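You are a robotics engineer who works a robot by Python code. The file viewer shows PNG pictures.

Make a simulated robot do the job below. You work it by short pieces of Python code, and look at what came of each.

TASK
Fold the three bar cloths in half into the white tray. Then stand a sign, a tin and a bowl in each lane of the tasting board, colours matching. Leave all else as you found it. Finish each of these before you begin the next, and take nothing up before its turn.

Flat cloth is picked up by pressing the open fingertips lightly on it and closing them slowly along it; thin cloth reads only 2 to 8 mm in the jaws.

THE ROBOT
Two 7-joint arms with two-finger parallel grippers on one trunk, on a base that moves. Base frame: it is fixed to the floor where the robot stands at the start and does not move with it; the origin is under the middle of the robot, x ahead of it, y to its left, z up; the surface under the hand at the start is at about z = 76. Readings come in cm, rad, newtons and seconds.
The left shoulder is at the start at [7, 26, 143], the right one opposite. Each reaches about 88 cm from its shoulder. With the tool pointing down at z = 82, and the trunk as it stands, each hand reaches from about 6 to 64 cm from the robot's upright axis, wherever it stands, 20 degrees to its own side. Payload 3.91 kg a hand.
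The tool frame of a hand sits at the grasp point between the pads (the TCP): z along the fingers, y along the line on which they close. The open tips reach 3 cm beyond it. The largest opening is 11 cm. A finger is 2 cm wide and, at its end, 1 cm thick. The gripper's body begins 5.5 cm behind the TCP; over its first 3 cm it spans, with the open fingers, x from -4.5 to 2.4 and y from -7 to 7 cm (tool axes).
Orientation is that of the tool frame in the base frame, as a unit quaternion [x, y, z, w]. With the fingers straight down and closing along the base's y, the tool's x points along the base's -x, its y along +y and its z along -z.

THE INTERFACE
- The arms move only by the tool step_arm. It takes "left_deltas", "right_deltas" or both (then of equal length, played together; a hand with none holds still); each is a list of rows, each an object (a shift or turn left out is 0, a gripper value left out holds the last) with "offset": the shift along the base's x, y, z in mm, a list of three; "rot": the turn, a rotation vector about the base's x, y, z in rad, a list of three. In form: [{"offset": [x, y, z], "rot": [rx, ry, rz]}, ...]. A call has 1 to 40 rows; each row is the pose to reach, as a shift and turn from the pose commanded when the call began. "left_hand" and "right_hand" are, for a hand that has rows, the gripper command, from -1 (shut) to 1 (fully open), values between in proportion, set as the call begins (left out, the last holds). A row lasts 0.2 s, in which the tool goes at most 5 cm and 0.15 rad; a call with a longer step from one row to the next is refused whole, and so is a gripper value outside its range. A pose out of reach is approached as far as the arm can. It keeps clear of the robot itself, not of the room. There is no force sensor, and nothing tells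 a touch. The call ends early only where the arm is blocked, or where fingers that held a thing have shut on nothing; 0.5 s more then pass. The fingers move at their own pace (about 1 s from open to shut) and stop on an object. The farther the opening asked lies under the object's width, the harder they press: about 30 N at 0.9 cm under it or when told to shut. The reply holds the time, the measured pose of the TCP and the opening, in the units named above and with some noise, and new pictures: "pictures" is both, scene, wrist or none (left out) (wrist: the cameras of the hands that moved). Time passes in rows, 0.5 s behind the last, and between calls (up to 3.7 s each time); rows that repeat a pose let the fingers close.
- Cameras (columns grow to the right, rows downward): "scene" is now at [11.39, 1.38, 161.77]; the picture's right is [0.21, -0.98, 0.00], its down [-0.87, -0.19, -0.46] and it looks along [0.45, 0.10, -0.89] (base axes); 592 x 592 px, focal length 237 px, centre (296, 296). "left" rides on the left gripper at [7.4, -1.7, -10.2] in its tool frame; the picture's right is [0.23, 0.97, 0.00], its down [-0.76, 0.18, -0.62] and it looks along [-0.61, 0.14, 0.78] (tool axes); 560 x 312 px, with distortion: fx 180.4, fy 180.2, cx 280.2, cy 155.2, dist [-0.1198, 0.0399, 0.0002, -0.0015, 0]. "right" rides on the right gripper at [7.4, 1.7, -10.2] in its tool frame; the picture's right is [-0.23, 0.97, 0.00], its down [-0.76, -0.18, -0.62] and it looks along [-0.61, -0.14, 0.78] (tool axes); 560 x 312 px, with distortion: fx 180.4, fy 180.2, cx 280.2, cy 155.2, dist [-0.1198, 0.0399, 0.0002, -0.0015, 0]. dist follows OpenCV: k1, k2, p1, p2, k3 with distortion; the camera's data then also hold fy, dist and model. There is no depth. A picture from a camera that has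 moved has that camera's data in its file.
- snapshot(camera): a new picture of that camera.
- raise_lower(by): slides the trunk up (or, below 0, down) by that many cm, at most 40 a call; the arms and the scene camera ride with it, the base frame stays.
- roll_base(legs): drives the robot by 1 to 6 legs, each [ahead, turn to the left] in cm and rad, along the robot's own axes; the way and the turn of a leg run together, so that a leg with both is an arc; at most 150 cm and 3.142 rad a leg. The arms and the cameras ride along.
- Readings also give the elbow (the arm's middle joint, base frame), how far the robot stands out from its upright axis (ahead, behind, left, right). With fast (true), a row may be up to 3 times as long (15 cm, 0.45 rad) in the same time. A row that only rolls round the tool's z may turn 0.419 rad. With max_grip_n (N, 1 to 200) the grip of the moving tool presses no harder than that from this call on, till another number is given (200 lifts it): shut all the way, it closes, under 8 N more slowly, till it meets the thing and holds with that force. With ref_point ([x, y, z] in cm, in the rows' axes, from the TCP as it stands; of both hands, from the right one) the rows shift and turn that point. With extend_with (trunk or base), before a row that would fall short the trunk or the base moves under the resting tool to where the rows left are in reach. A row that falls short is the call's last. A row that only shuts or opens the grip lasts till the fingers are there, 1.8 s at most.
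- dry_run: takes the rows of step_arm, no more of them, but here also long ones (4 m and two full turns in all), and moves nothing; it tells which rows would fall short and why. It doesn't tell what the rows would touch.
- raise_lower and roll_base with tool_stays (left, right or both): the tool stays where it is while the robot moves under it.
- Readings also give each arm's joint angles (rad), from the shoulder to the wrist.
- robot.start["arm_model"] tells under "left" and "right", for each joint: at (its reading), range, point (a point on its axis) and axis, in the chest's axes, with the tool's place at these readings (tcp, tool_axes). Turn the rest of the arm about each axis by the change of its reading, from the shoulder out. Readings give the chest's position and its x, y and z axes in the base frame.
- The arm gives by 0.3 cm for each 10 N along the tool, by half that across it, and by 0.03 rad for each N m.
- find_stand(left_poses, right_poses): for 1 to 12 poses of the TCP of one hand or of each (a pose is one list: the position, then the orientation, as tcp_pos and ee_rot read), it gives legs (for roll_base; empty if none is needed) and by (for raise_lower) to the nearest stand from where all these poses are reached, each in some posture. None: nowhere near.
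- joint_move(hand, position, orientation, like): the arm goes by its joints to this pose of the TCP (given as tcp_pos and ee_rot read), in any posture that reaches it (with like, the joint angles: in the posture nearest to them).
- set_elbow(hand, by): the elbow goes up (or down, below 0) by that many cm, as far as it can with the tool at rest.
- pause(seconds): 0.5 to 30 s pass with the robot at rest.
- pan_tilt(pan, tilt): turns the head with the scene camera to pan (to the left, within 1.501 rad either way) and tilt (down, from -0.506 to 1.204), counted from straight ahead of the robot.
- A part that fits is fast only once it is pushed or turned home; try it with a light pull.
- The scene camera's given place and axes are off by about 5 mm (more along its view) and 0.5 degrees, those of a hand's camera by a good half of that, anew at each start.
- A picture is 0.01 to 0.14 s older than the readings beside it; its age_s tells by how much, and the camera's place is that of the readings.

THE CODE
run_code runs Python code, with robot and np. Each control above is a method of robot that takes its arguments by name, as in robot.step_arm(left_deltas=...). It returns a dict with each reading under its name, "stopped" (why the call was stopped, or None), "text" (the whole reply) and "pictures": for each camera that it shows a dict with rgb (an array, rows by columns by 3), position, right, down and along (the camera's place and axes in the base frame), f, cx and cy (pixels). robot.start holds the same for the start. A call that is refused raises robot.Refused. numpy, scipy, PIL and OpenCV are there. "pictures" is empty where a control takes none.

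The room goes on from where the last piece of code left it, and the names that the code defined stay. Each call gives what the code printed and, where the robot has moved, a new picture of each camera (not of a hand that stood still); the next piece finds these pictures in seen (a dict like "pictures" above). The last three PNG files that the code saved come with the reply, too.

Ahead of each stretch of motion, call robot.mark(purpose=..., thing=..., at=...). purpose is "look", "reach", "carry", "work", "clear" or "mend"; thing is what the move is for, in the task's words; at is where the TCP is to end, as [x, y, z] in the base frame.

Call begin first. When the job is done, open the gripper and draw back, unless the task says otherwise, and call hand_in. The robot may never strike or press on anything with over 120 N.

Request:
begin()

```text
The code runs in /workdir/runs/start0.
clock: 0.0
left_tcp_pos: [47.17, 33.67, 90.74]
left_ee_rot: [0.0, 1.0, 0.0, 0.0]
left_grip_width: 11.0
left_joint angles: [0.182, 0.028, 0.202, 1.597, -0.042, -1.78, -0.162]
left_elbow: [16.8, 27.7, 106.39]
right_tcp_pos: [48.41, -8.97, 92.2]
right_ee_rot: [0.0, 1.0, 0.0, 0.0]
right_grip_width: 11.0
right_joint angles: [0.274, -0.103, -0.4, 1.494, 0.065, -1.785, 0.347]
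right_elbow: [19.9, -20.9, 107.7]
trunk travel left (down, up): [-94.0, 0.0]
robot x, y, heading: [0.37, -0.11, -0.001]
stands out: [53.0, 28.0, 41.0, 32.0]
chest position: [0.02, 0.01, 142.99]
chest axes: [[1.0, 0.0, -0.0001], [0.0, 1.0, -0.0001], [0.0001, 0.0001, 1.0]]
head pan, tilt: [0.211, 1.094]
at 0 s; pictures: scene, right, left
```

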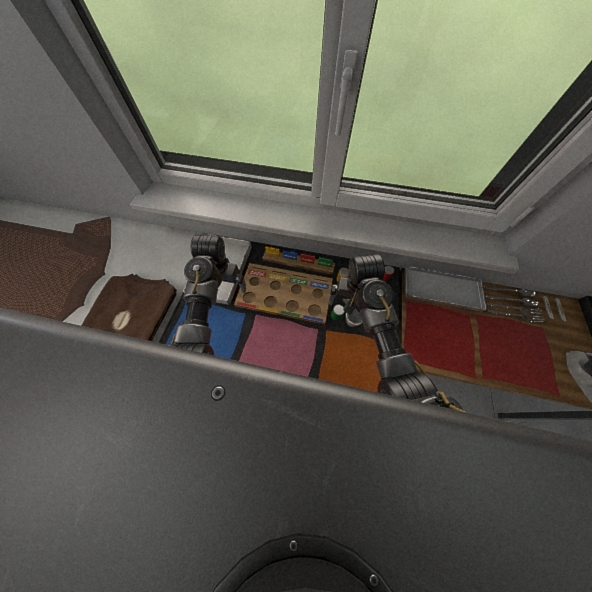

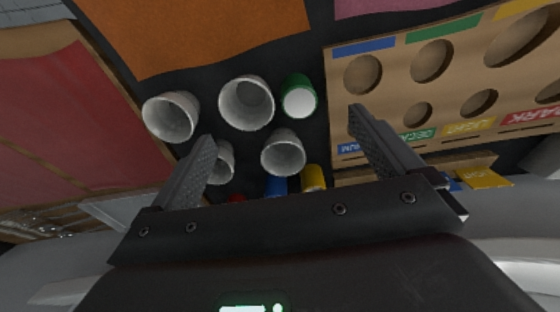

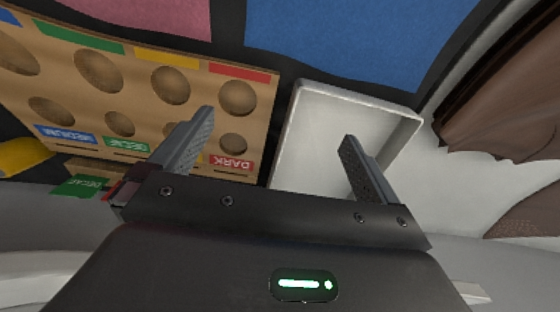

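```python
import cv2, numpy as np
from PIL import Image
S=robot.start
print(S.keys())
for k,p in S['pictures'].items():
    print(k,{a:b for a,b in p.items() if a!='rgb'})
def crop(rgb,x0,y0,x1,y1,s,name):
    im=Image.fromarray(rgb).crop((x0,y0,x1,y1)).resize((int((x1-x0)*s),int((y1-y0)*s)),Image.LANCZOS); im.save(name)
crop(S['pictures']['scene']['rgb'],150,210,430,410,5,'a.png')
crop(S['pictures']['left']['rgb'],0,0,560,312,2.5,'b.png')
crop(S['pictures']['right']['rgb'],0,0,560,312,2.5,'c.png')
print(S['arm_model'])
print(S['text'])
```

```text
dict_keys(['stopped', 'text', 'clock', 'left_tcp_pos', 'left_ee_rot', 'left_grip_width', 'left_joint angles', 'left_elbow', 'right_tcp_pos', 'right_ee_rot', 'right_grip_width', 'right_joint angles', 'right_elbow', 'trunk travel left (down, up)', 'robot x, y, heading', 'stands out', 'chest position', 'chest axes', 'head pan, tilt', 'pictures', 'arm_model'])
scene {'position': array([ 11.39,   1.38, 161.77]), 'right': array([ 2.099e-01, -9.777e-01,  1.000e-04]), 'down': array([-0.869 , -0.1866, -0.4584]), 'along': array([ 0.4482,  0.0962, -0.8888]), 'f': 236.6, 'cx': 296.0, 'cy': 296.0, 'age_s': 0.035}
right {'position': array([ 41.01,  -7.31, 102.46]), 'right': array([0.2259, 0.9742, 0.0017]), 'down': array([ 0.7621, -0.1778,  0.6226]), 'along': array([ 0.6067, -0.1393, -0.7825]), 'f': 180.4, 'cx': 280.2, 'cy': 155.2, 'fy': 180.2, 'dist': array([-0.1198,  0.0399,  0.0002, -0.0015,  0.    ]), 'model': 'radial', 'age_s': 0.032}
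left {'position': array([ 39.73,  32.11, 101.09]), 'right': array([-2.283e-01,  9.736e-01,  9.000e-04]), 'down': array([0.761 , 0.1779, 0.624 ]), 'along': array([ 0.6073,  0.1431, -0.7814]), 'f': 180.4, 'cx': 280.2, 'cy': 155.2, 'fy': 180.2, 'dist': array([-0.1198,  0.0399,  0.0002, -0.0015,  0.    ]), 'model': 'radial', 'age_s': 0.04}
{'left': {'at': [0.18134, 0.02793, 0.20228, 1.5968, -0.04206, -1.77954, -0.16301], 'range': [[-1.15192, 2.96706], [-0.40143, 2.56563], [-2.56563, 2.56563], [0.03491, 2.51327], [-1.46608, 1.46608], [-2.00713, 2.00713], [-3.00197, 3.00197]], 'point': [[6.98, 18.77, 0.01], [6.98, 26.0, 0.01], [9.03, 26.32, -11.15], [16.79, 27.69, -36.63], [39.65, 32.43, -34.84], [47.13, 33.66, -33.22], [47.14, 33.66, -38.72]], 'axis': [[0.0, -1.0, -0.0001], [0.9836, 0.0, 0.1805], [-0.1804, -0.0281, 0.9832], [0.2025, -0.9792, 0.0092], [-0.2054, -0.0333, 0.9781], [0.1621, -0.9868, 0.0004], [-0.0009, 0.0003, 1.0]], 'slides': [False, False, False, False, False, False, False], 'tcp': [47.15, 33.66, -52.22], 'tool_axes': [[-1.0, 0.0002, -0.0009], [0.0002, 1.0, -0.0003], [0.0009, -0.0003, -1.0]]}, 'right': {'at': [0.27384, -0.10332, -0.39881, 1.49313, 0.06493, -1.78565, 0.3475], 'range': [[-1.15192, 2.96706], [-0.40143, 2.56563], [-2.56563, 2.56563], [0.03491, 2.51327], [-1.46608, 1.46608], [-2.00713, 2.00713], [-3.00197, 3.00197]], 'point': [[6.98, -18.79, 0.01], [6.98, -26.03, 0.01], [10.04, -24.85, -10.86], [19.88, -20.92, -35.33], [41.26, -11.57, -33.42], [48.38, -8.99, -31.77], [48.38, -8.99, -37.27]], 'axis': [[0.0, -1.0, -0.0001], [-0.9627, 0.0, -0.2706], [0.2691, 0.1033, -0.9576], [0.3996, -0.9166, 0.0135], [0.2004, 0.073, -0.977], [0.3407, -0.9402, -0.0004], [-0.0001, 0.0003, -1.0]], 'slides': [False, False, False, False, False, False, False], 'tcp': [48.38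, -8.98, -50.77], 'tool_axes': [[-1.0, -0.0002, 0.0001], [-0.0002, 1.0, 0.0003], [-0.0001, 0.0003, -1.0]]}}
clock: 0.0
left_tcp_pos: [47.17, 33.67, 90.74]
left_ee_rot: [0.0, 1.0, 0.0, 0.0]
left_grip_width: 11.0
left_joint angles: [0.182, 0.028, 0.202, 1.597, -0.042, -1.78, -0.162]
left_elbow: [16.8, 27.7, 106.39]
right_tcp_pos: [48.41, -8.97, 92.2]
right_ee_rot: [0.0, 1.0, 0.0, 0.0]
right_grip_width: 11.0
right_joint angles: [0.274, -0.103, -0.4, 1.494, 0.065, -1.785, 0.347]
right_elbow: [19.9, -20.9, 107.7]
trunk travel left (down, up): [-94.0, 0.0]
robot x, y, heading: [0.37, -0.11, -0.001]
stands out: [53.0, 28.0, 41.0, 32.0]
chest position: [0.02, 0.01, 142.99]
chest axes: [[1.0, 0.0, -0.0001], [0.0, 1.0, -0.0001], [0.0001, 0.0001, 1.0]]
head pan, tilt: [0.211, 1.094]
at 0 s; pictures: a.png, b.png, c.png
```

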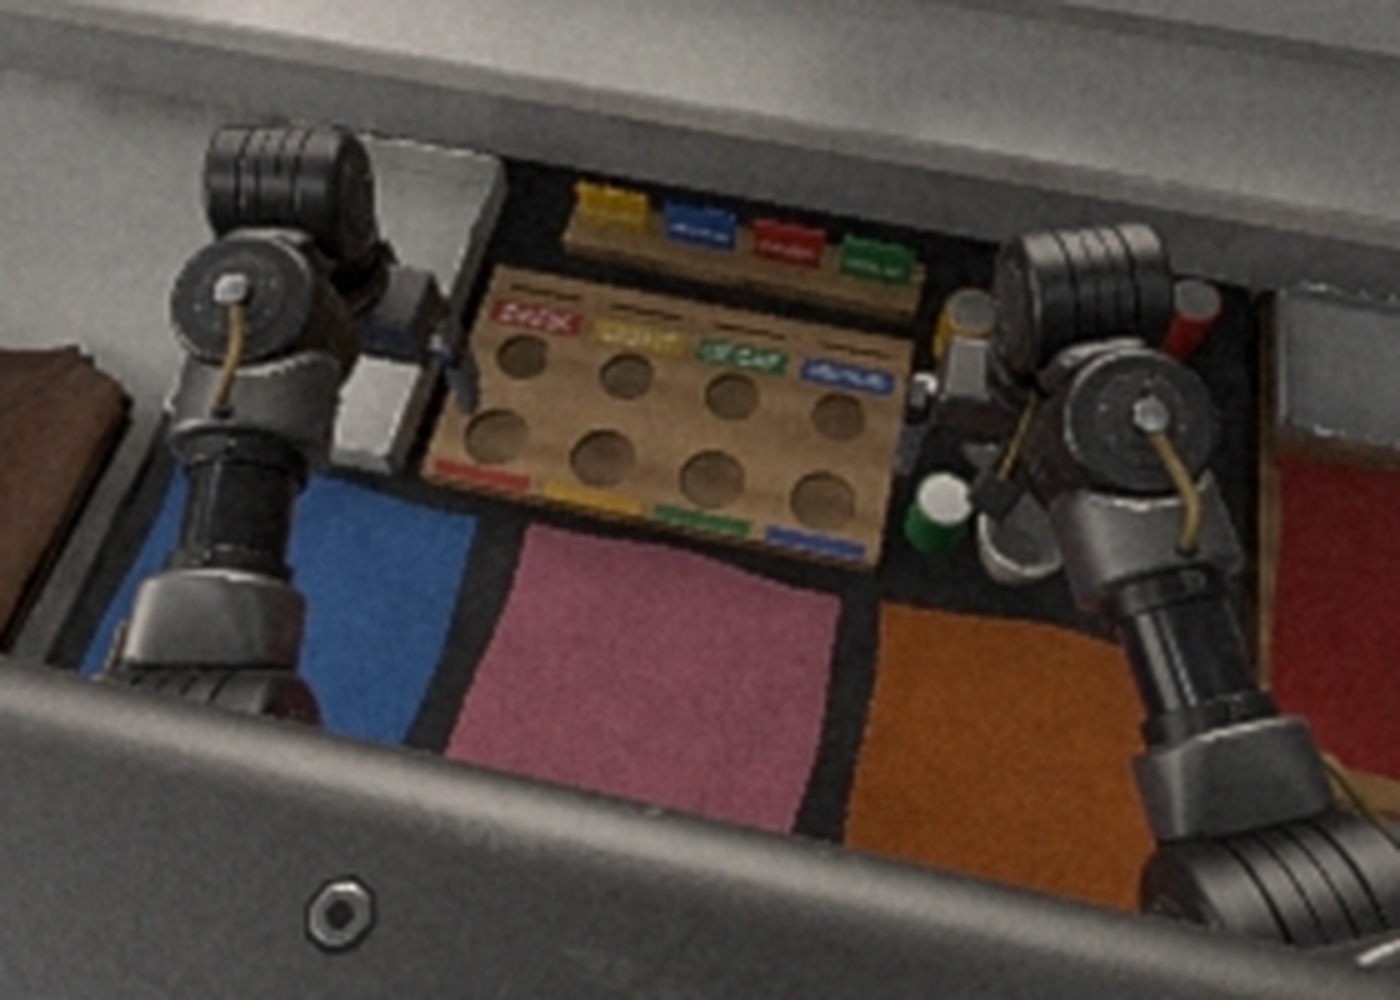

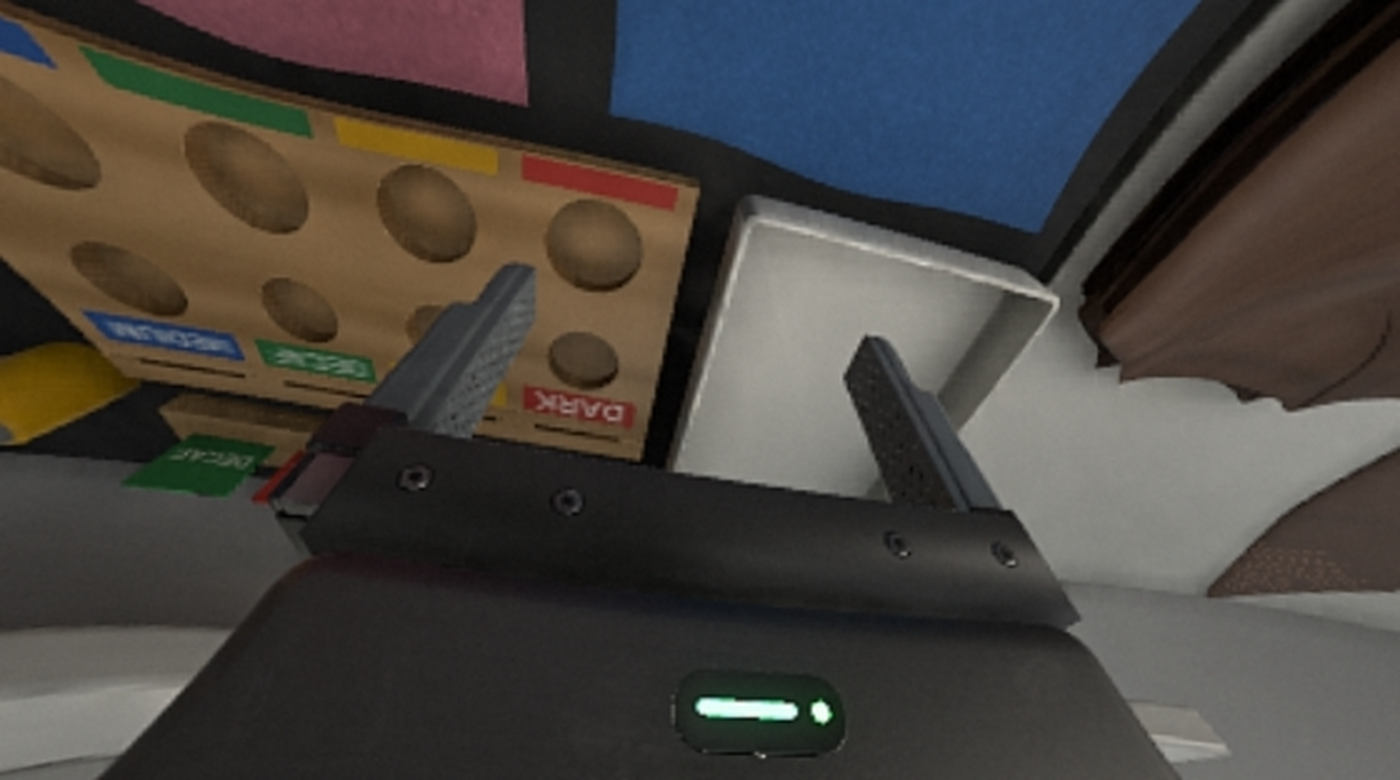

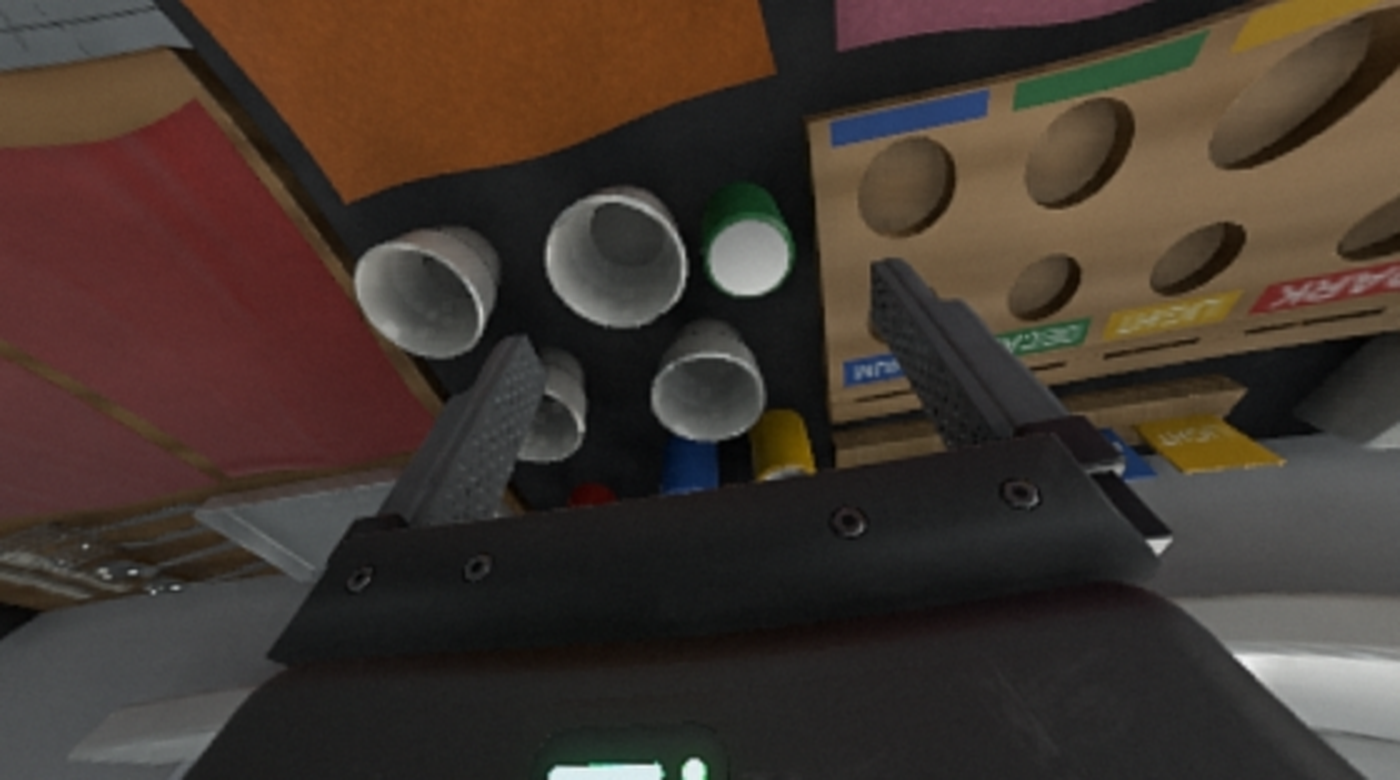

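```python
from scipy.spatial.transform import Rotation as Rot
def Kd(p):
    K=np.array([[p['f'],0,p['cx']],[0,p.get('fy',p['f']),p['cy']],[0,0,1.]])
    d=np.array(p.get('dist',np.zeros(5)),float)
    return K,d
def Rm(p): return np.array([p['right'],p['down'],p['along']],float).T
def ray(p,u,v):
    K,d=Kd(p)
    xy=cv2.undistortPointsIter(np.array([[[u,v]]],float),K,d,None,None,(3,100,1e-9))[0,0]
    r=Rm(p)@np.array([xy[0],xy[1],1.]); return r/np.linalg.norm(r)
def bp(p,u,v,z):
    r=ray(p,u,v); o=np.array(p['position'],float); return o+r*(z-o[2])/r[2]
def proj(p,P):
    P=np.atleast_2d(np.array(P,float)); K,d=Kd(p)
    c=(P-np.array(p['position']))@Rm(p)
    x=c[:,0]/c[:,2]; y=c[:,1]/c[:,2]; r2=x*x+y*y
    k=1+d[0]*r2+d[1]*r2*r2+d[4]*r2**3
    xd=x*k+2*d[2]*x*y+d[3]*(r2+2*x*x); yd=y*k+d[2]*(r2+2*y*y)+2*d[3]*x*y
    uv=np.stack([K[0,0]*xd+K[0,2],K[1,1]*yd+K[1,2]],1)
    uv[c[:,2]<=0.01]=-1e4
    return uv
def tri(obs):
    A=np.zeros((3,3)); b=np.zeros(3)
    for p,u,v in obs:
        r=ray(p,u,v); M=np.eye(3)-np.outer(r,r); A+=M; b+=M@np.array(p['position'])
    X=np.linalg.solve(A,b)
    return X,[np.round(proj(p,X)[0]-[u,v],1) for p,u,v in obs]
def top(p,z,x0,x1,y0,y1,s=10,name=None,grid=5,gain=1.3):
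    # up = +x, left = +y
    xs=x1-(np.arange(int((x1-x0)*s))+.5)/s; ys=y1-(np.arange(int((y1-y0)*s))+.5)/s
    X,Y=np.meshgrid(xs,ys,indexing='ij')
    uv=proj(p,np.stack([X.ravel(),Y.ravel(),np.full(X.size,z)],1)).astype(np.float32)
    im=cv2.remap(p['rgb'],uv[:,0].reshape(X.shape),uv[:,1].reshape(X.shape),cv2.INTER_CUBIC)
    im=np.clip(im*gain,0,255).astype(np.uint8)
    if grid:
        ov=im.copy()
        for x in np.arange(np.ceil(x0/grid)*grid,x1,grid):
            r=int((x1-x)*s); cv2.line(ov,(0,r),(im.shape[1],r),(0,255,255),1)
        for y in np.arange(np.ceil(y0/grid)*grid,y1,grid):
            c=int((y1-y)*s); cv2.line(ov,(c,0),(c,im.shape[0]),(0,255,255),1)
        im=cv2.addWeighted(ov,.3,im,.7,0)
        for x in np.arange(np.ceil(x0/grid)*grid,x1,grid):
            cv2.putText(im,'%g'%x,(2,int((x1-x)*s)-2),0,.45,(255,255,0),1)
        for y in np.arange(np.ceil(y0/grid)*grid,y1,grid):
            cv2.putText(im,'%g'%y,(int((y1-y)*s)+2,12),0,.45,(255,255,0),1)
    if name: Image.fromarray(im).save(name)
    return im
P0=S['pictures']
top(P0['scene'],76,10,80,-40,60,14,'a.png')
top(P0['left'],76,25,80,-10,60,16,'b.png')
top(P0['right'],76,25,80,-40,30,16,'c.png')
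L,R_,C=P0['left'],P0['right'],P0['scene']
def sc(u,v): return (C,150+u/5-.5,210+v/5-.5)
def lc(u,v): return (L,u/2.5-.5,v/2.5-.5)
def rc(u,v): return (R_,u/2.5-.5,v/2.5-.5)
print('pink far left',tri([sc(528,524),lc(528,105)]))
print('blue far right',tri([sc(478,518),lc(611,113)]))
print('pink far right',tri([sc(842,598),rc(838,51)]))
print('orange far left',tri([sc(882,602),rc(776,72)]))
print('green strip L',tri([sc(655,518),lc(312,137),rc(1198,65)]))
print('green strip R',tri([sc(748,533),lc(100,78),rc(1014,111)]))
print('hole G big',tri([sc(712,479),lc(246,177),rc(1080,153)]))
print('hole G small',tri([sc(731,397),lc(299,310),rc(1045,287)]))
```

```text
pink far left (array([43.46312848, 24.50142538, 76.34351691]), [array([ 0.3, -0.5]), array([ 0.8, -1.7])])
blue far right (array([43.07382275, 28.4911621 , 76.30083251]), [array([ 0.2, -0.3]), array([ 0.7, -1.1])])
pink far right (array([42.45392403, -0.56122116, 75.94958758]), [array([0.2, 0.3]), array([1. , 0.6])])
orange far left (array([42.74409583, -3.64650999, 76.00743013]), [array([0.4, 0.4]), array([1.5, 0.6])])
green strip L (array([46.09953328, 14.85637107, 78.13830205]), [array([ 0.2, -2.4]), array([-0.3, -5.9]), array([-1.4, -2.5])])
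green strip R (array([46.17964498,  7.3444533 , 78.03247201]), [array([ 0.7, -1.7]), array([ 0.3, -5.3]), array([ 0.7, -1.9])])
hole G big (array([49.16866057, 11.0665308 , 78.29665689]), [array([0.1, 0. ]), array([ 0.1, -1.5]), array([0.5, 1.3])])
hole G small (array([56.86312142, 11.1209557 , 78.13679251]), [array([ 0.3, -0.3]), array([ 0.5, -1.3]), array([0.9, 0.2])])
at 0 s; pictures: a.png, b.png, c.png
```

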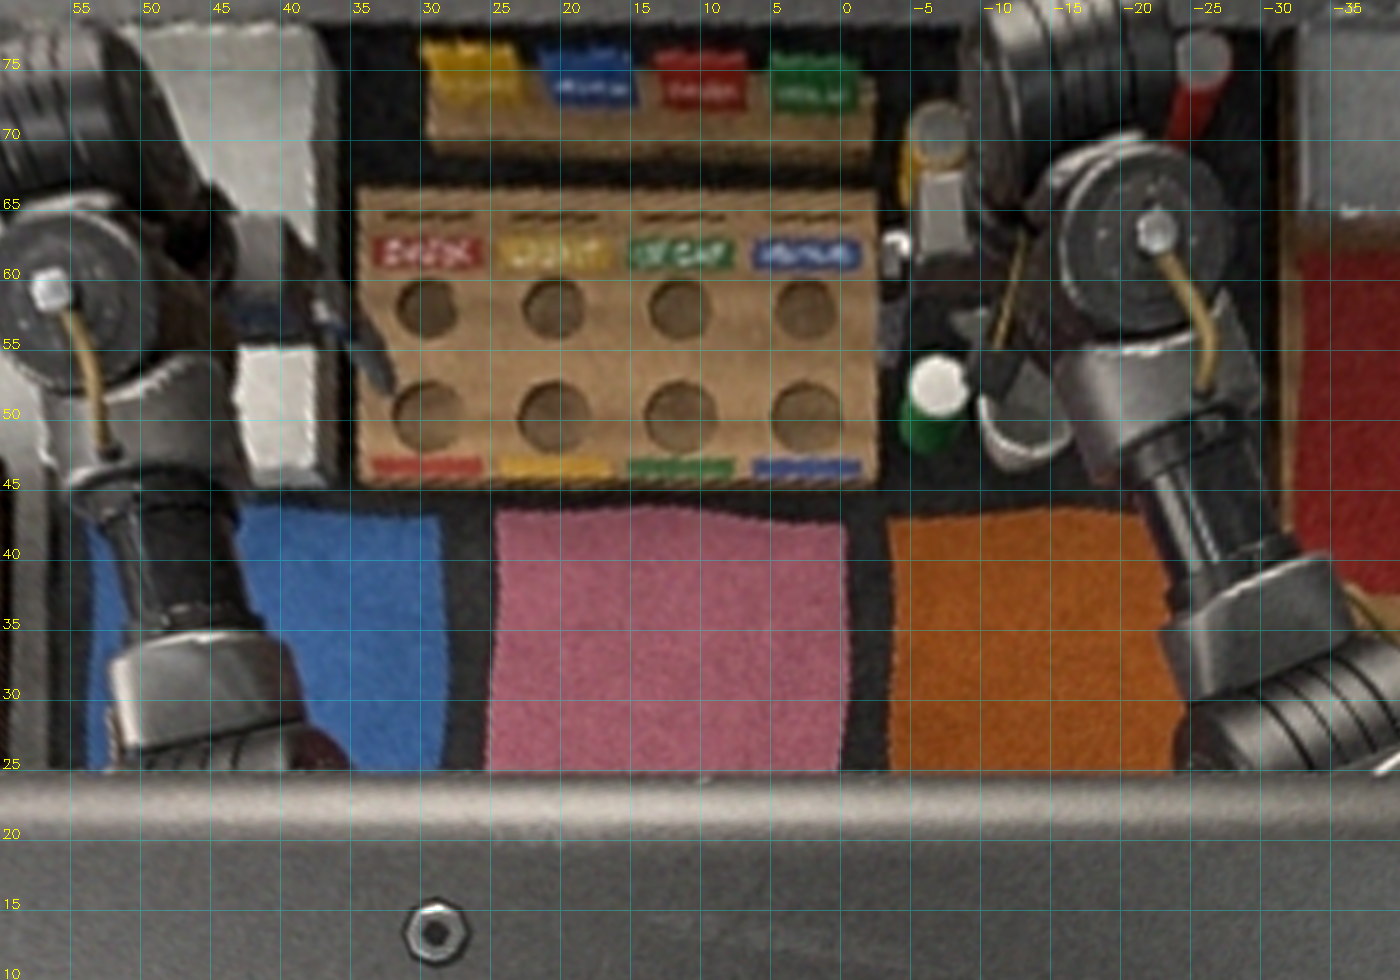

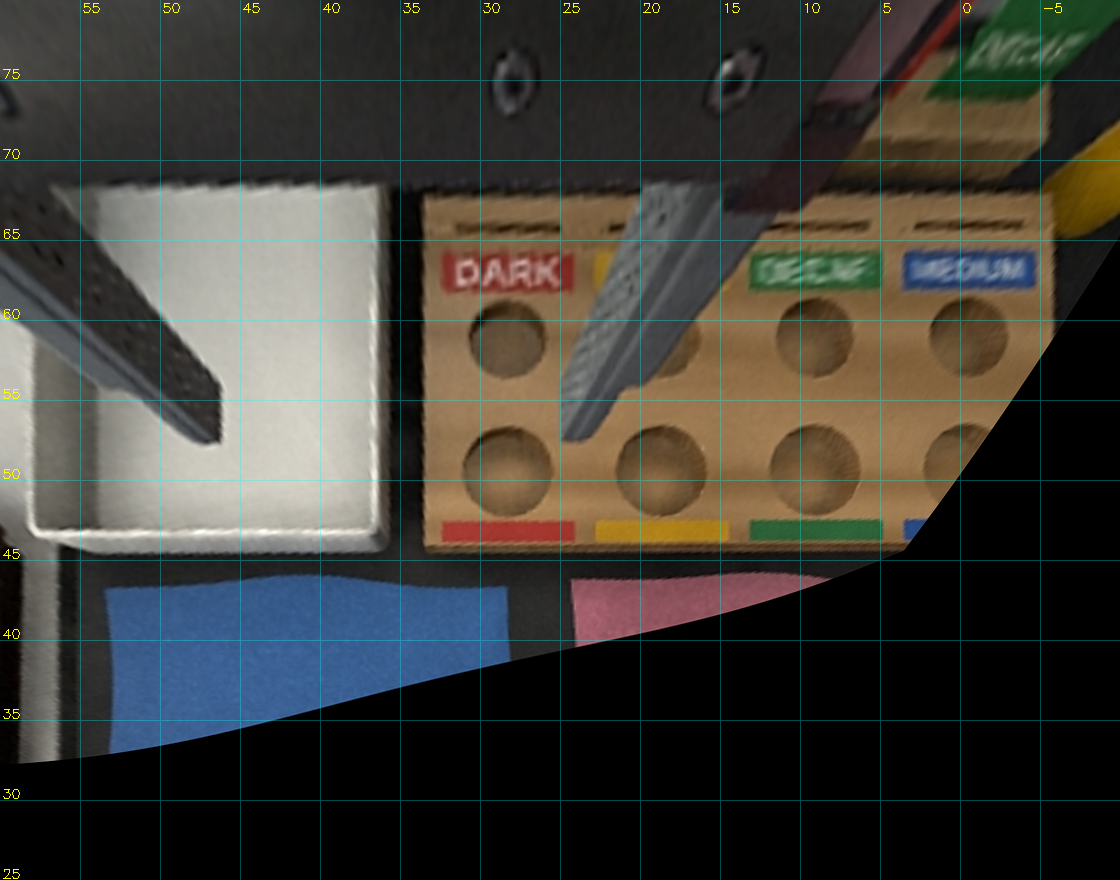

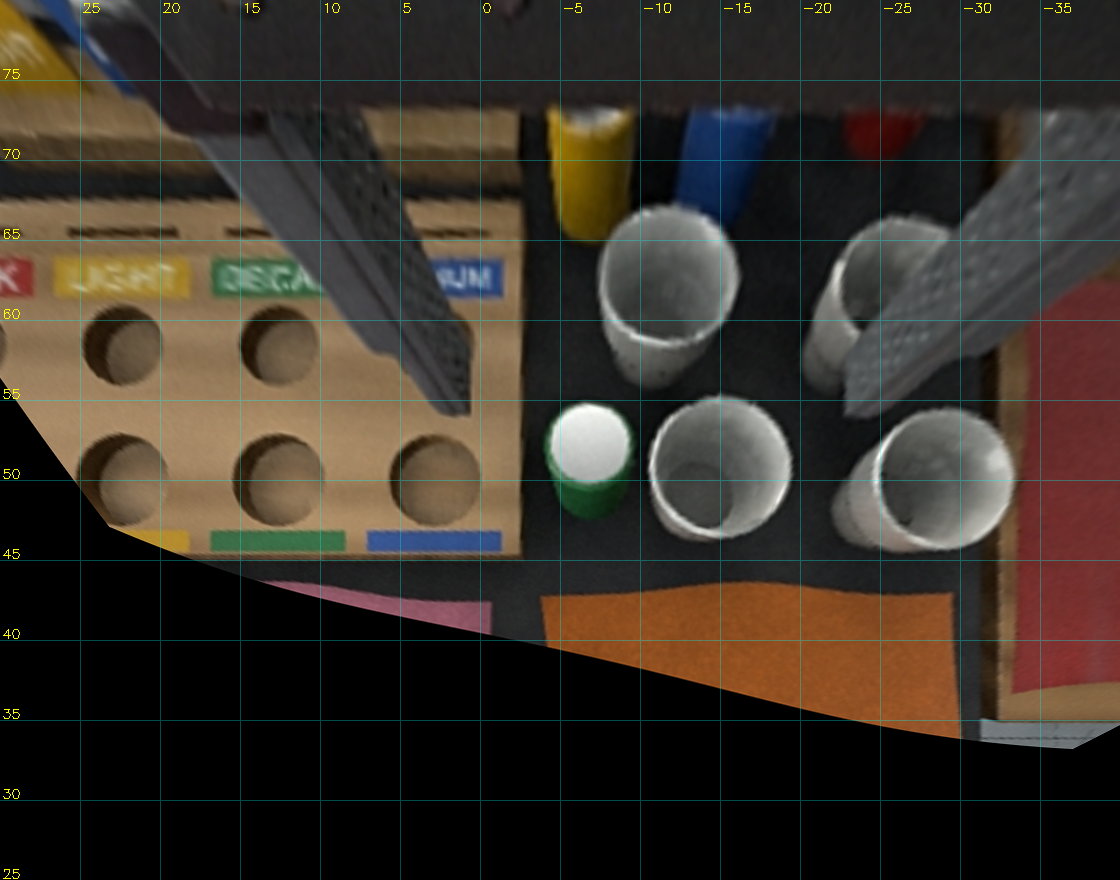

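```python
from scipy.optimize import least_squares
AM=S['arm_model']
def fk(h,q,all_=False):
    m=AM[h]; R=np.eye(3); t=np.zeros(3); pts=[]
    for i in range(7):
        a=np.array(m['axis'][i]); a=a/np.linalg.norm(a); p=np.array(m['point'][i])
        pts.append(R@p+t)
        Ri=Rot.from_rotvec(a*(q[i]-m['at'][i])).as_matrix()
        t=R@(p-Ri@p)+t; R=R@Ri
    P=R@np.array(m['tcp'])+t; Q=R@np.array(m['tool_axes']).T
    return (P,Q,np.array(pts)) if all_ else (P,Q)
def Rz(a): return Rot.from_rotvec([0,0,a]).as_matrix()
def Rx(a): return Rot.from_rotvec([a,0,0]).as_matrix()
def Ry(a): return Rot.from_rotvec([0,a,0]).as_matrix()
D0=np.diag([-1.,1,-1])
def quat(R): return Rot.from_matrix(R).as_quat().tolist()
def ik(h,P,R,base=(0,0,0),cz=143,q0=None):
    B=Rz(base[2]); Pc=B.T@(np.array(P,float)-[base[0],base[1],cz]); Rc=B.T@R
    rg=np.array(AM[h]['range']); q0=np.array(AM[h]['at'] if q0 is None else q0)
    q0=np.clip(q0,rg[:,0]+.03,rg[:,1]-.03)
    def f(q):
        p,Q=fk(h,q); return np.r_[p-Pc,30*Rot.from_matrix(Q@Rc.T).as_rotvec(),.03*(q-q0)]
    r=least_squares(f,q0,bounds=(rg[:,0]+.02,rg[:,1]-.02),max_nfev=60)
    p,Q,pts=fk(h,r.x,True)
    return r.x,np.linalg.norm(r.fun[:6]),pts@B.T+[base[0],base[1],cz]
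def pose(P,R): return list(map(float,P))+quat(R)
for name,l,r in [('tray L far',[pose([69,45,82],D0),pose([69,45,97],D0)],[pose([52,45,82],D0),pose([52,45,97],D0)]),
                 ('tray R far',[pose([52,45,82],D0),pose([52,45,97],D0)],[pose([69,45,82],Rz(np.pi-.01)@D0),pose([69,45,97],Rz(np.pi-.01)@D0)]),
                 ('pink',[pose([30,21,79],Rz(np.pi/2)@D0)],[pose([30,3,79],Rz(-np.pi/2)@D0)])]:
    try:
        o=robot.find_stand(left_poses=l,right_poses=r); print(name,o['text'])
    except Exception as e: print(name,e)
crop(P0['scene']['rgb'],380,260,592,450,6,'a.png')
crop(P0['scene']['rgb'],0,180,260,370,5,'b.png')
```

```text
tray L far legs: None
by: None
tray R far legs: [[0.0, 1.25], [23.72, 0.0], [0.0, -0.726]]
by: -40.0
pink legs: []
by: -10.0
at 0 s; pictures: scene, a.png, b.png
```

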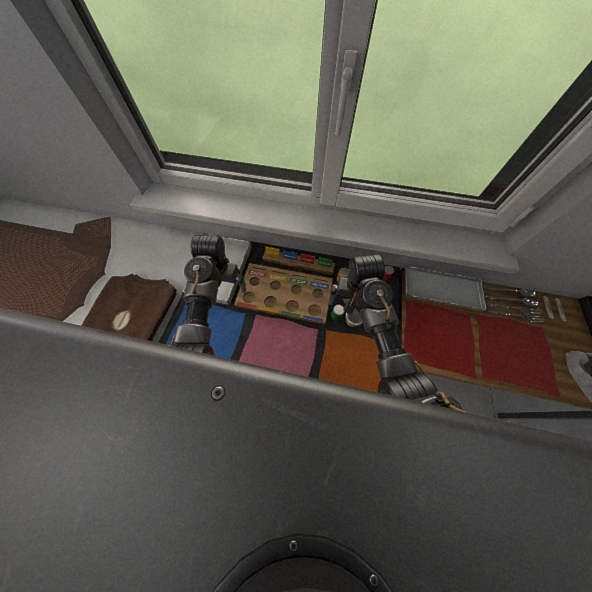

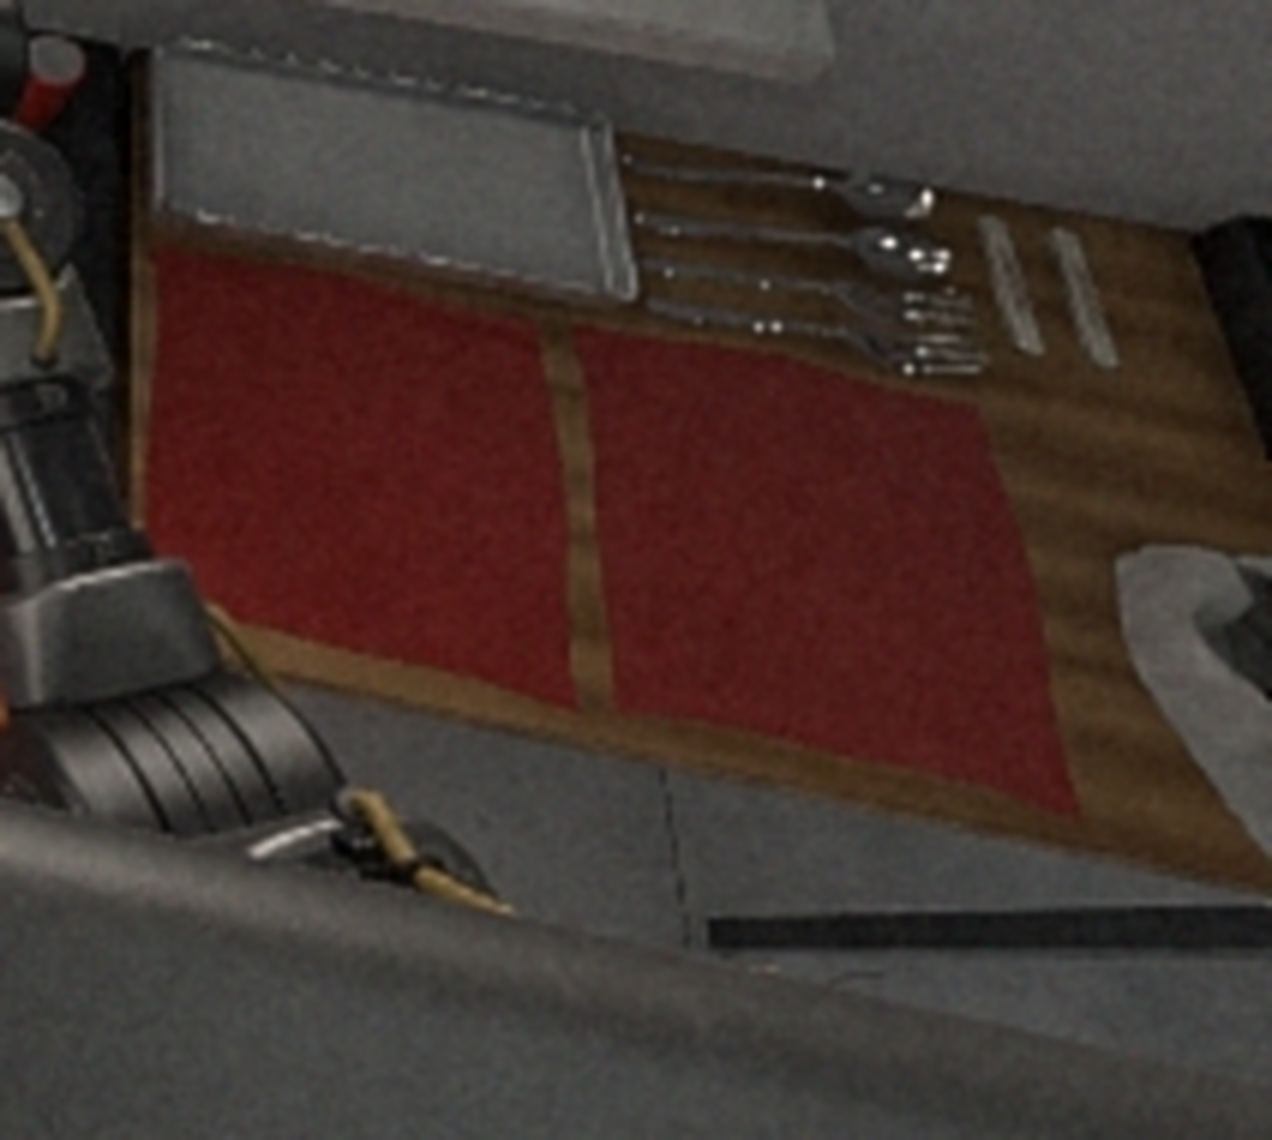

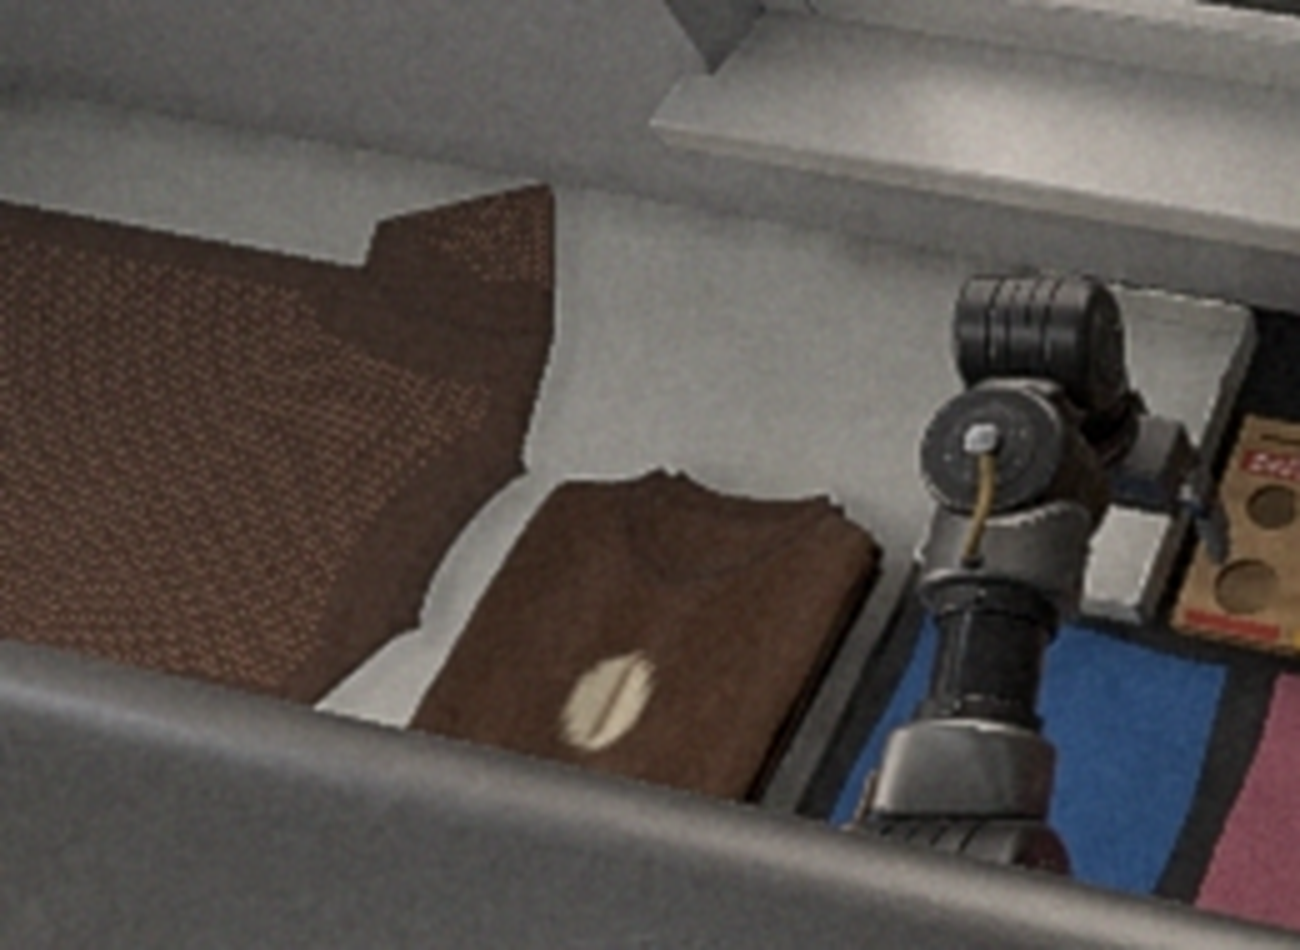

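```python
def sb(u,v): return (C,u/5-.5,180+v/5-.5)
def sa(u,v): return (C,380+u/6-.5,260+v/6-.5)
print('sill L',tri([sb(652,122),lc(1228,752)]))
print('sill R',tri([sa(834,60),rc(72,757)]))
print('tray near right rim',tri([sc(392,462),lc(750,212)]))
print('tray near left rim @z',[bp(*lc(1058,300),z) for z in (79,80,81)])
print('tray near right rim @z',[bp(*lc(745,212),z) for z in (79,80,81)])
print('tray far right rim @z',[bp(*sc(503,157),z) for z in (79,80,81)])
print('tray far right rim',tri([sc(503,157),rc(1370,445)]))
print('wall/table', bp(*sb(300,142),76),bp(*sc(560,166),76),bp(*sc(1250,288),76))
print('sign yellow top R?',tri([sc(575,183),rc(1285,463)]))
print('green tin top',tri([sc(945,497),rc(748,257)]))
crop(P0['left']['rgb'],260,60,460,220,6,'a.png')
crop(P0['scene']['rgb'],200,200,350,330,8,'b.png')
```

```text
sill L (array([73.48205214, 84.4928615 , 92.73223139]), [array([-0.,  0.]), array([-0.1,  0.1])])
sill R (array([ 72.05978348, -64.02575548,  93.50294191]), [array([-0.1, -0.3]), array([-0.6, -0.2])])
tray near right rim (array([45.95819315, 36.32583643, 77.2113093 ]), [array([ 0.4, -0.4]), array([ 1.1, -1.2])])
tray near left rim @z [array([45.78205279, 54.6974924 , 79.        ]), array([45.50808028, 53.67497124, 80.        ]), array([45.23410777, 52.65245008, 81.        ])]
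tray near right rim @z [array([45.71241964, 35.68943069, 79.        ]), array([45.44159937, 35.52739218, 80.        ]), array([45.17077911, 35.36535367, 81.        ])]
tray far right rim @z [array([75.93399678, 36.2344474 , 79.        ]), array([75.15419737, 35.81334739, 80.        ]), array([74.37439797, 35.39224739, 81.        ])]
tray far right rim (array([74.4488918 , 35.58142651, 80.63298235]), [array([-0.2,  0.4]), array([-0.5,  0.9])])
wall/table [ 78.50122434 137.87534344  76.        ] [78.35928501 32.03913416 76.        ] [ 77.94145233 -30.41430289  76.        ]
sign yellow top R? (array([71.65417894, 27.76020115, 82.96075353]), [array([ 0.3, -0.4]), array([ 0.7, -1. ])])
green tin top (array([51.19910953, -6.86261261, 78.4555477 ]), [array([0.1, 0.4]), array([0.8, 1. ])])
at 0 s; pictures: a.png, b.png
```

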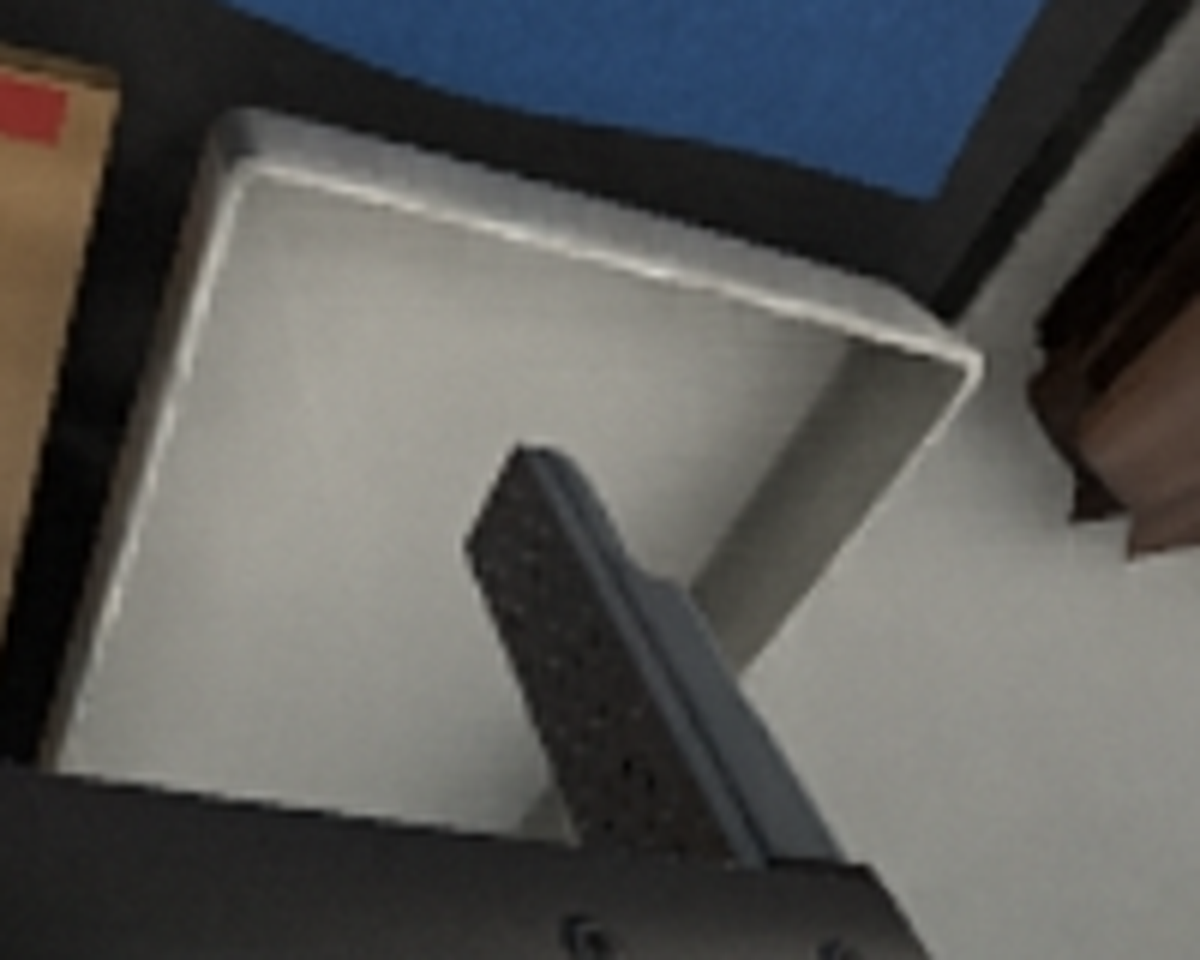

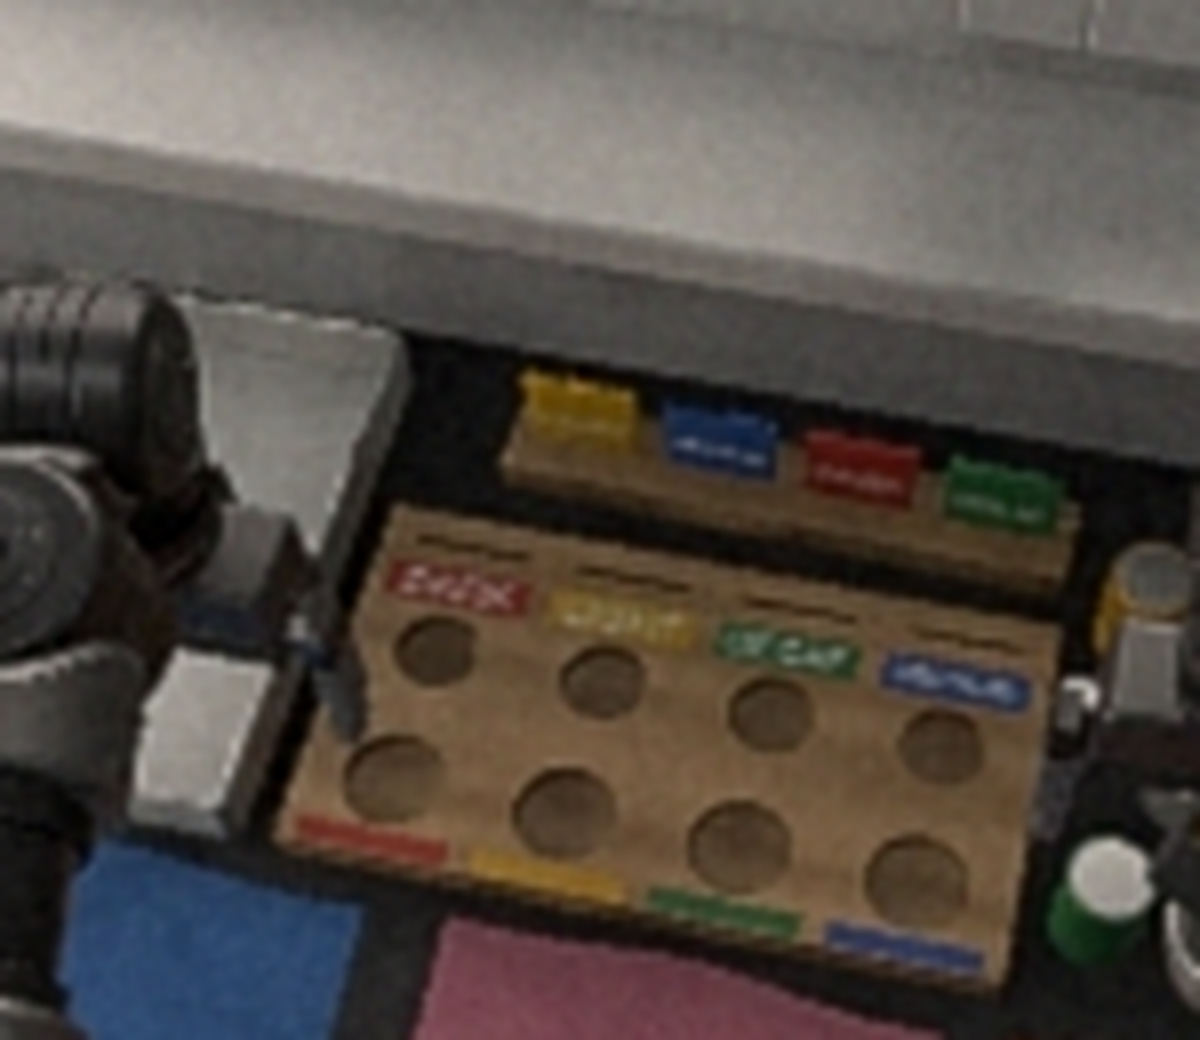

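```python
from scipy.spatial.transform import Slerp
CMD={h:[np.array(S[h+'_tcp_pos'],float),Rot.from_quat(S[h+'_ee_rot']).as_matrix()] for h in('left','right')}
LAST={'o':S}
def sync(o,hs=('left','right')):
    for h in hs: CMD[h]=[np.array(o[h+'_tcp_pos'],float),Rot.from_quat(o[h+'_ee_rot']).as_matrix()]
def rows_of(h,poses):
    p0,R0=CMD[h]
    return [{'offset':((np.array(p)-p0)*10).tolist(),'rot':Rot.from_matrix(R@R0.T).as_rotvec().tolist()} for p,R in poses]
def ang(A,B): return np.linalg.norm(Rot.from_matrix(A@B.T).as_rotvec())
def dense(start,wps,smooth=0.0,M=400):
    # polyline through waypoints (p,R), corners rounded over 'smooth' of the run
    W=[start]+[(np.array(p,float),R) for p,R in wps]
    c=np.r_[0,np.cumsum([max(np.linalg.norm(W[i+1][0]-W[i][0]),30*ang(W[i+1][1],W[i][1]),1e-3) for i in range(len(W)-1)])]
    s=np.linspace(0,c[-1],M)
    P=np.stack([np.interp(s,c,[w[0][k] for w in W]) for k in range(3)],1)
    Q=Slerp(c,Rot.from_matrix([w[1] for w in W]))(np.clip(s,0,c[-1])).as_matrix()
    if smooth>0:
        k=int(min(M//2-1,max(1,smooth/c[-1]*M/2)))
        E=np.vstack([2*P[0]-P[k:0:-1],P,2*P[-1]-P[-2:-k-2:-1]])
        P=np.stack([np.convolve(E[:,j],np.ones(2*k+1)/(2*k+1),'valid') for j in range(3)],1)
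    return P,Q,c[-1]
def ease(n,a=.25):
    t=np.arange(1,n+1)/n; v=1/(1-a)
    return np.where(t<a,v*t*t/(2*a),np.where(t>1-a,1-v*(1-t)**2/(2*a),v*(t-a/2)))
def plan(paths,v=3.5,smooth=4,n=None):
    D={h:dense(CMD[h],w,smooth) for h,w in paths.items()}
    if n is None: n=max(2,int(np.ceil(max(d[2] for d in D.values())/v/.75)))
    e=ease(n); out={}
    for h,(P,Q,_) in D.items():
        i=np.round(e*(len(P)-1)).astype(int); out[h]=[(P[j],Q[j]) for j in i]
    return out
def show(o):
    print('stopped:',o['stopped'],'t',o.get('clock'))
    for h in('left','right'):
        R=Rot.from_quat(o[h+'_ee_rot']).as_matrix()
        print(h,o[h+'_tcp_pos'],'err',np.round(np.array(o[h+'_tcp_pos'])-CMD[h][0],2),'rot err %.3f'%ang(R,CMD[h][1]),'w',o[h+'_grip_width'],'elbow',o[h+'_elbow'],'q',o[h+'_joint angles'])
    print('base',o['robot x, y, heading'],'chest',o['chest position'],'out',o['stands out'])
def G(w): return float(np.clip(w/11*2-1,-1,1))
def run(pl,lw=None,rw=None,pictures='none',quiet=False,**kw):
    a={h+'_deltas':rows_of(h,p) for h,p in pl.items()}
    if lw is not None: a['left_hand']=G(lw)
    if rw is not None: a['right_hand']=G(rw)
    o=robot.step_arm(pictures=pictures,**a,**kw); LAST['o']=o
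    for h,p in pl.items(): CMD[h]=[np.array(p[-1][0],float),p[-1][1]]
    if not quiet or o['stopped']: show(o)
    if o['stopped']:
        print(o['text']); sync(o,pl.keys())
    return o
def dry(pl):
    o=robot.dry_run(**{h+'_deltas':rows_of(h,p) for h,p in pl.items()}); print(o['text']); return o
RP=Rz(-np.pi/2)@D0
for half in (8,8.5,9.5):
    pl=plan({'left':[([30.5,12+half,92],RP),([30.5,12+half,79],RP)],'right':[([30.5,12-half,92],RP),([30.5,12-half,79],RP)]})
    print(half,len(pl['left'])); dry(pl)
```

```text
8 23
left hand would fall short: row 3, 4, 5, 6, 7, 8, 9, 10, 11, 12, 13, 14, 15, 16, 17, 18 (row 3: the arm would meet the robot's body; short by 0.5 cm and 0.035 rad; another posture of the arm reaches the last pose; with extend_with the robot looks for a place from which the rows are in reach)
8.5 23
left hand would fall short: row 3, 4, 5, 6, 7, 8, 9, 10, 11, 12, 13, 14, 15, 16, 17, 18 (row 3: the arm would meet the robot's body; short by 0.5 cm and 0.035 rad; another posture of the arm reaches the last pose; with extend_with the robot looks for a place from which the rows are in reach)
9.5 23
left hand would fall short: row 3, 4, 5, 6, 7, 8, 9, 10, 11, 12, 13, 14, 15, 16, 17, 18 (row 3: the arm would meet the robot's body; short by 0.5 cm and 0.035 rad; another posture of the arm reaches the last pose; with extend_with the robot looks for a place from which the rows are in reach)
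at 0 s; pictures: scene
```

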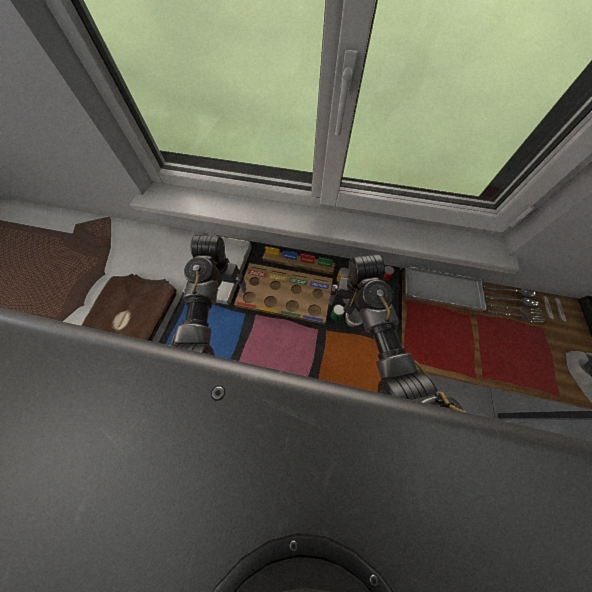

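```python
def dry(pl,short=True):
    o=robot.dry_run(**{h+'_deltas':rows_of(h,p) for h,p in pl.items()}); print('   ',o['text']); return o
for z in (92,88,85):
  for yaw in (-90,90):
    Rr=Rz(np.radians(yaw))@D0
    print('z',z,'yaw',yaw)
    dry(plan({'left':[([30.5,20.5,z],Rr),([30.5,20.5,79],Rr)]}))
print('no turn'); dry(plan({'left':[([30.5,20.5,90],D0)]}))
print('turn only'); dry(plan({'left':[(CMD['left'][0],RP)]}))
print('up only'); dry(plan({'left':[(CMD['left'][0]+[0,0,10],D0)]},v=1))
print('right'); dry(plan({'right':[([30.5,3.5,92],RP),([30.5,3.5,79],RP),([30.5,3.5,97],RP)]}))
```

```text
z 92 yaw -90
    left hand would fall short: row 3, 4, 5, 6, 7, 8, 9, 10, 11, 12, 13, 14, 15, 16, 17, 18 (row 3: the arm would meet the robot's body; short by 0.5 cm and 0.035 rad; another posture of the arm reaches the last pose; with extend_with the robot looks for a place from which the rows are in reach)
z 92 yaw 90
    every row is in reach
z 88 yaw -90
    left hand would fall short: row 4, 5, 6, 7, 8, 9, 10, 11, 12, 13, 14, 15, 16, 17 (row 4: the arm would meet the robot's body; short by 0.8 cm and 0.07 rad; another posture of the arm reaches the last pose; with extend_with the robot looks for a place from which the rows are in reach)
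z 88 yaw 90
    every row is in reach
z 85 yaw -90
    every row is in reach
z 85 yaw 90
    every row is in reach
no turn
    left hand would fall short: row 3, 4, 5, 6, 7, 8, 9 (row 3: the arm would meet the robot's body; short by 1.8 cm and 0.0 rad; another posture of the arm reaches the last pose; with extend_with the robot looks for a place from which the rows are in reach)
turn only
    left hand would fall short: row 4, 5, 6, 7, 8, 9, 10, 11, 12, 13, 14, 15, 16, 17, 18 (row 4: the arm would meet the robot's body; short by 0.0 cm and 0.07 rad; another posture of the arm reaches the last pose; with extend_with the robot looks for a place from which the rows are in reach)
up only
    left hand would fall short: row 3, 4, 5, 6, 7, 8, 9, 10, 11, 12, 13, 14 (row 3: the arm would meet the robot's body; short by 0.9 cm and 0.0 rad; another posture of the arm reaches the last pose; with extend_with the robot looks for a place from which the rows are in reach)
right
    every row is in reach
at 0 s; pictures: scene
```

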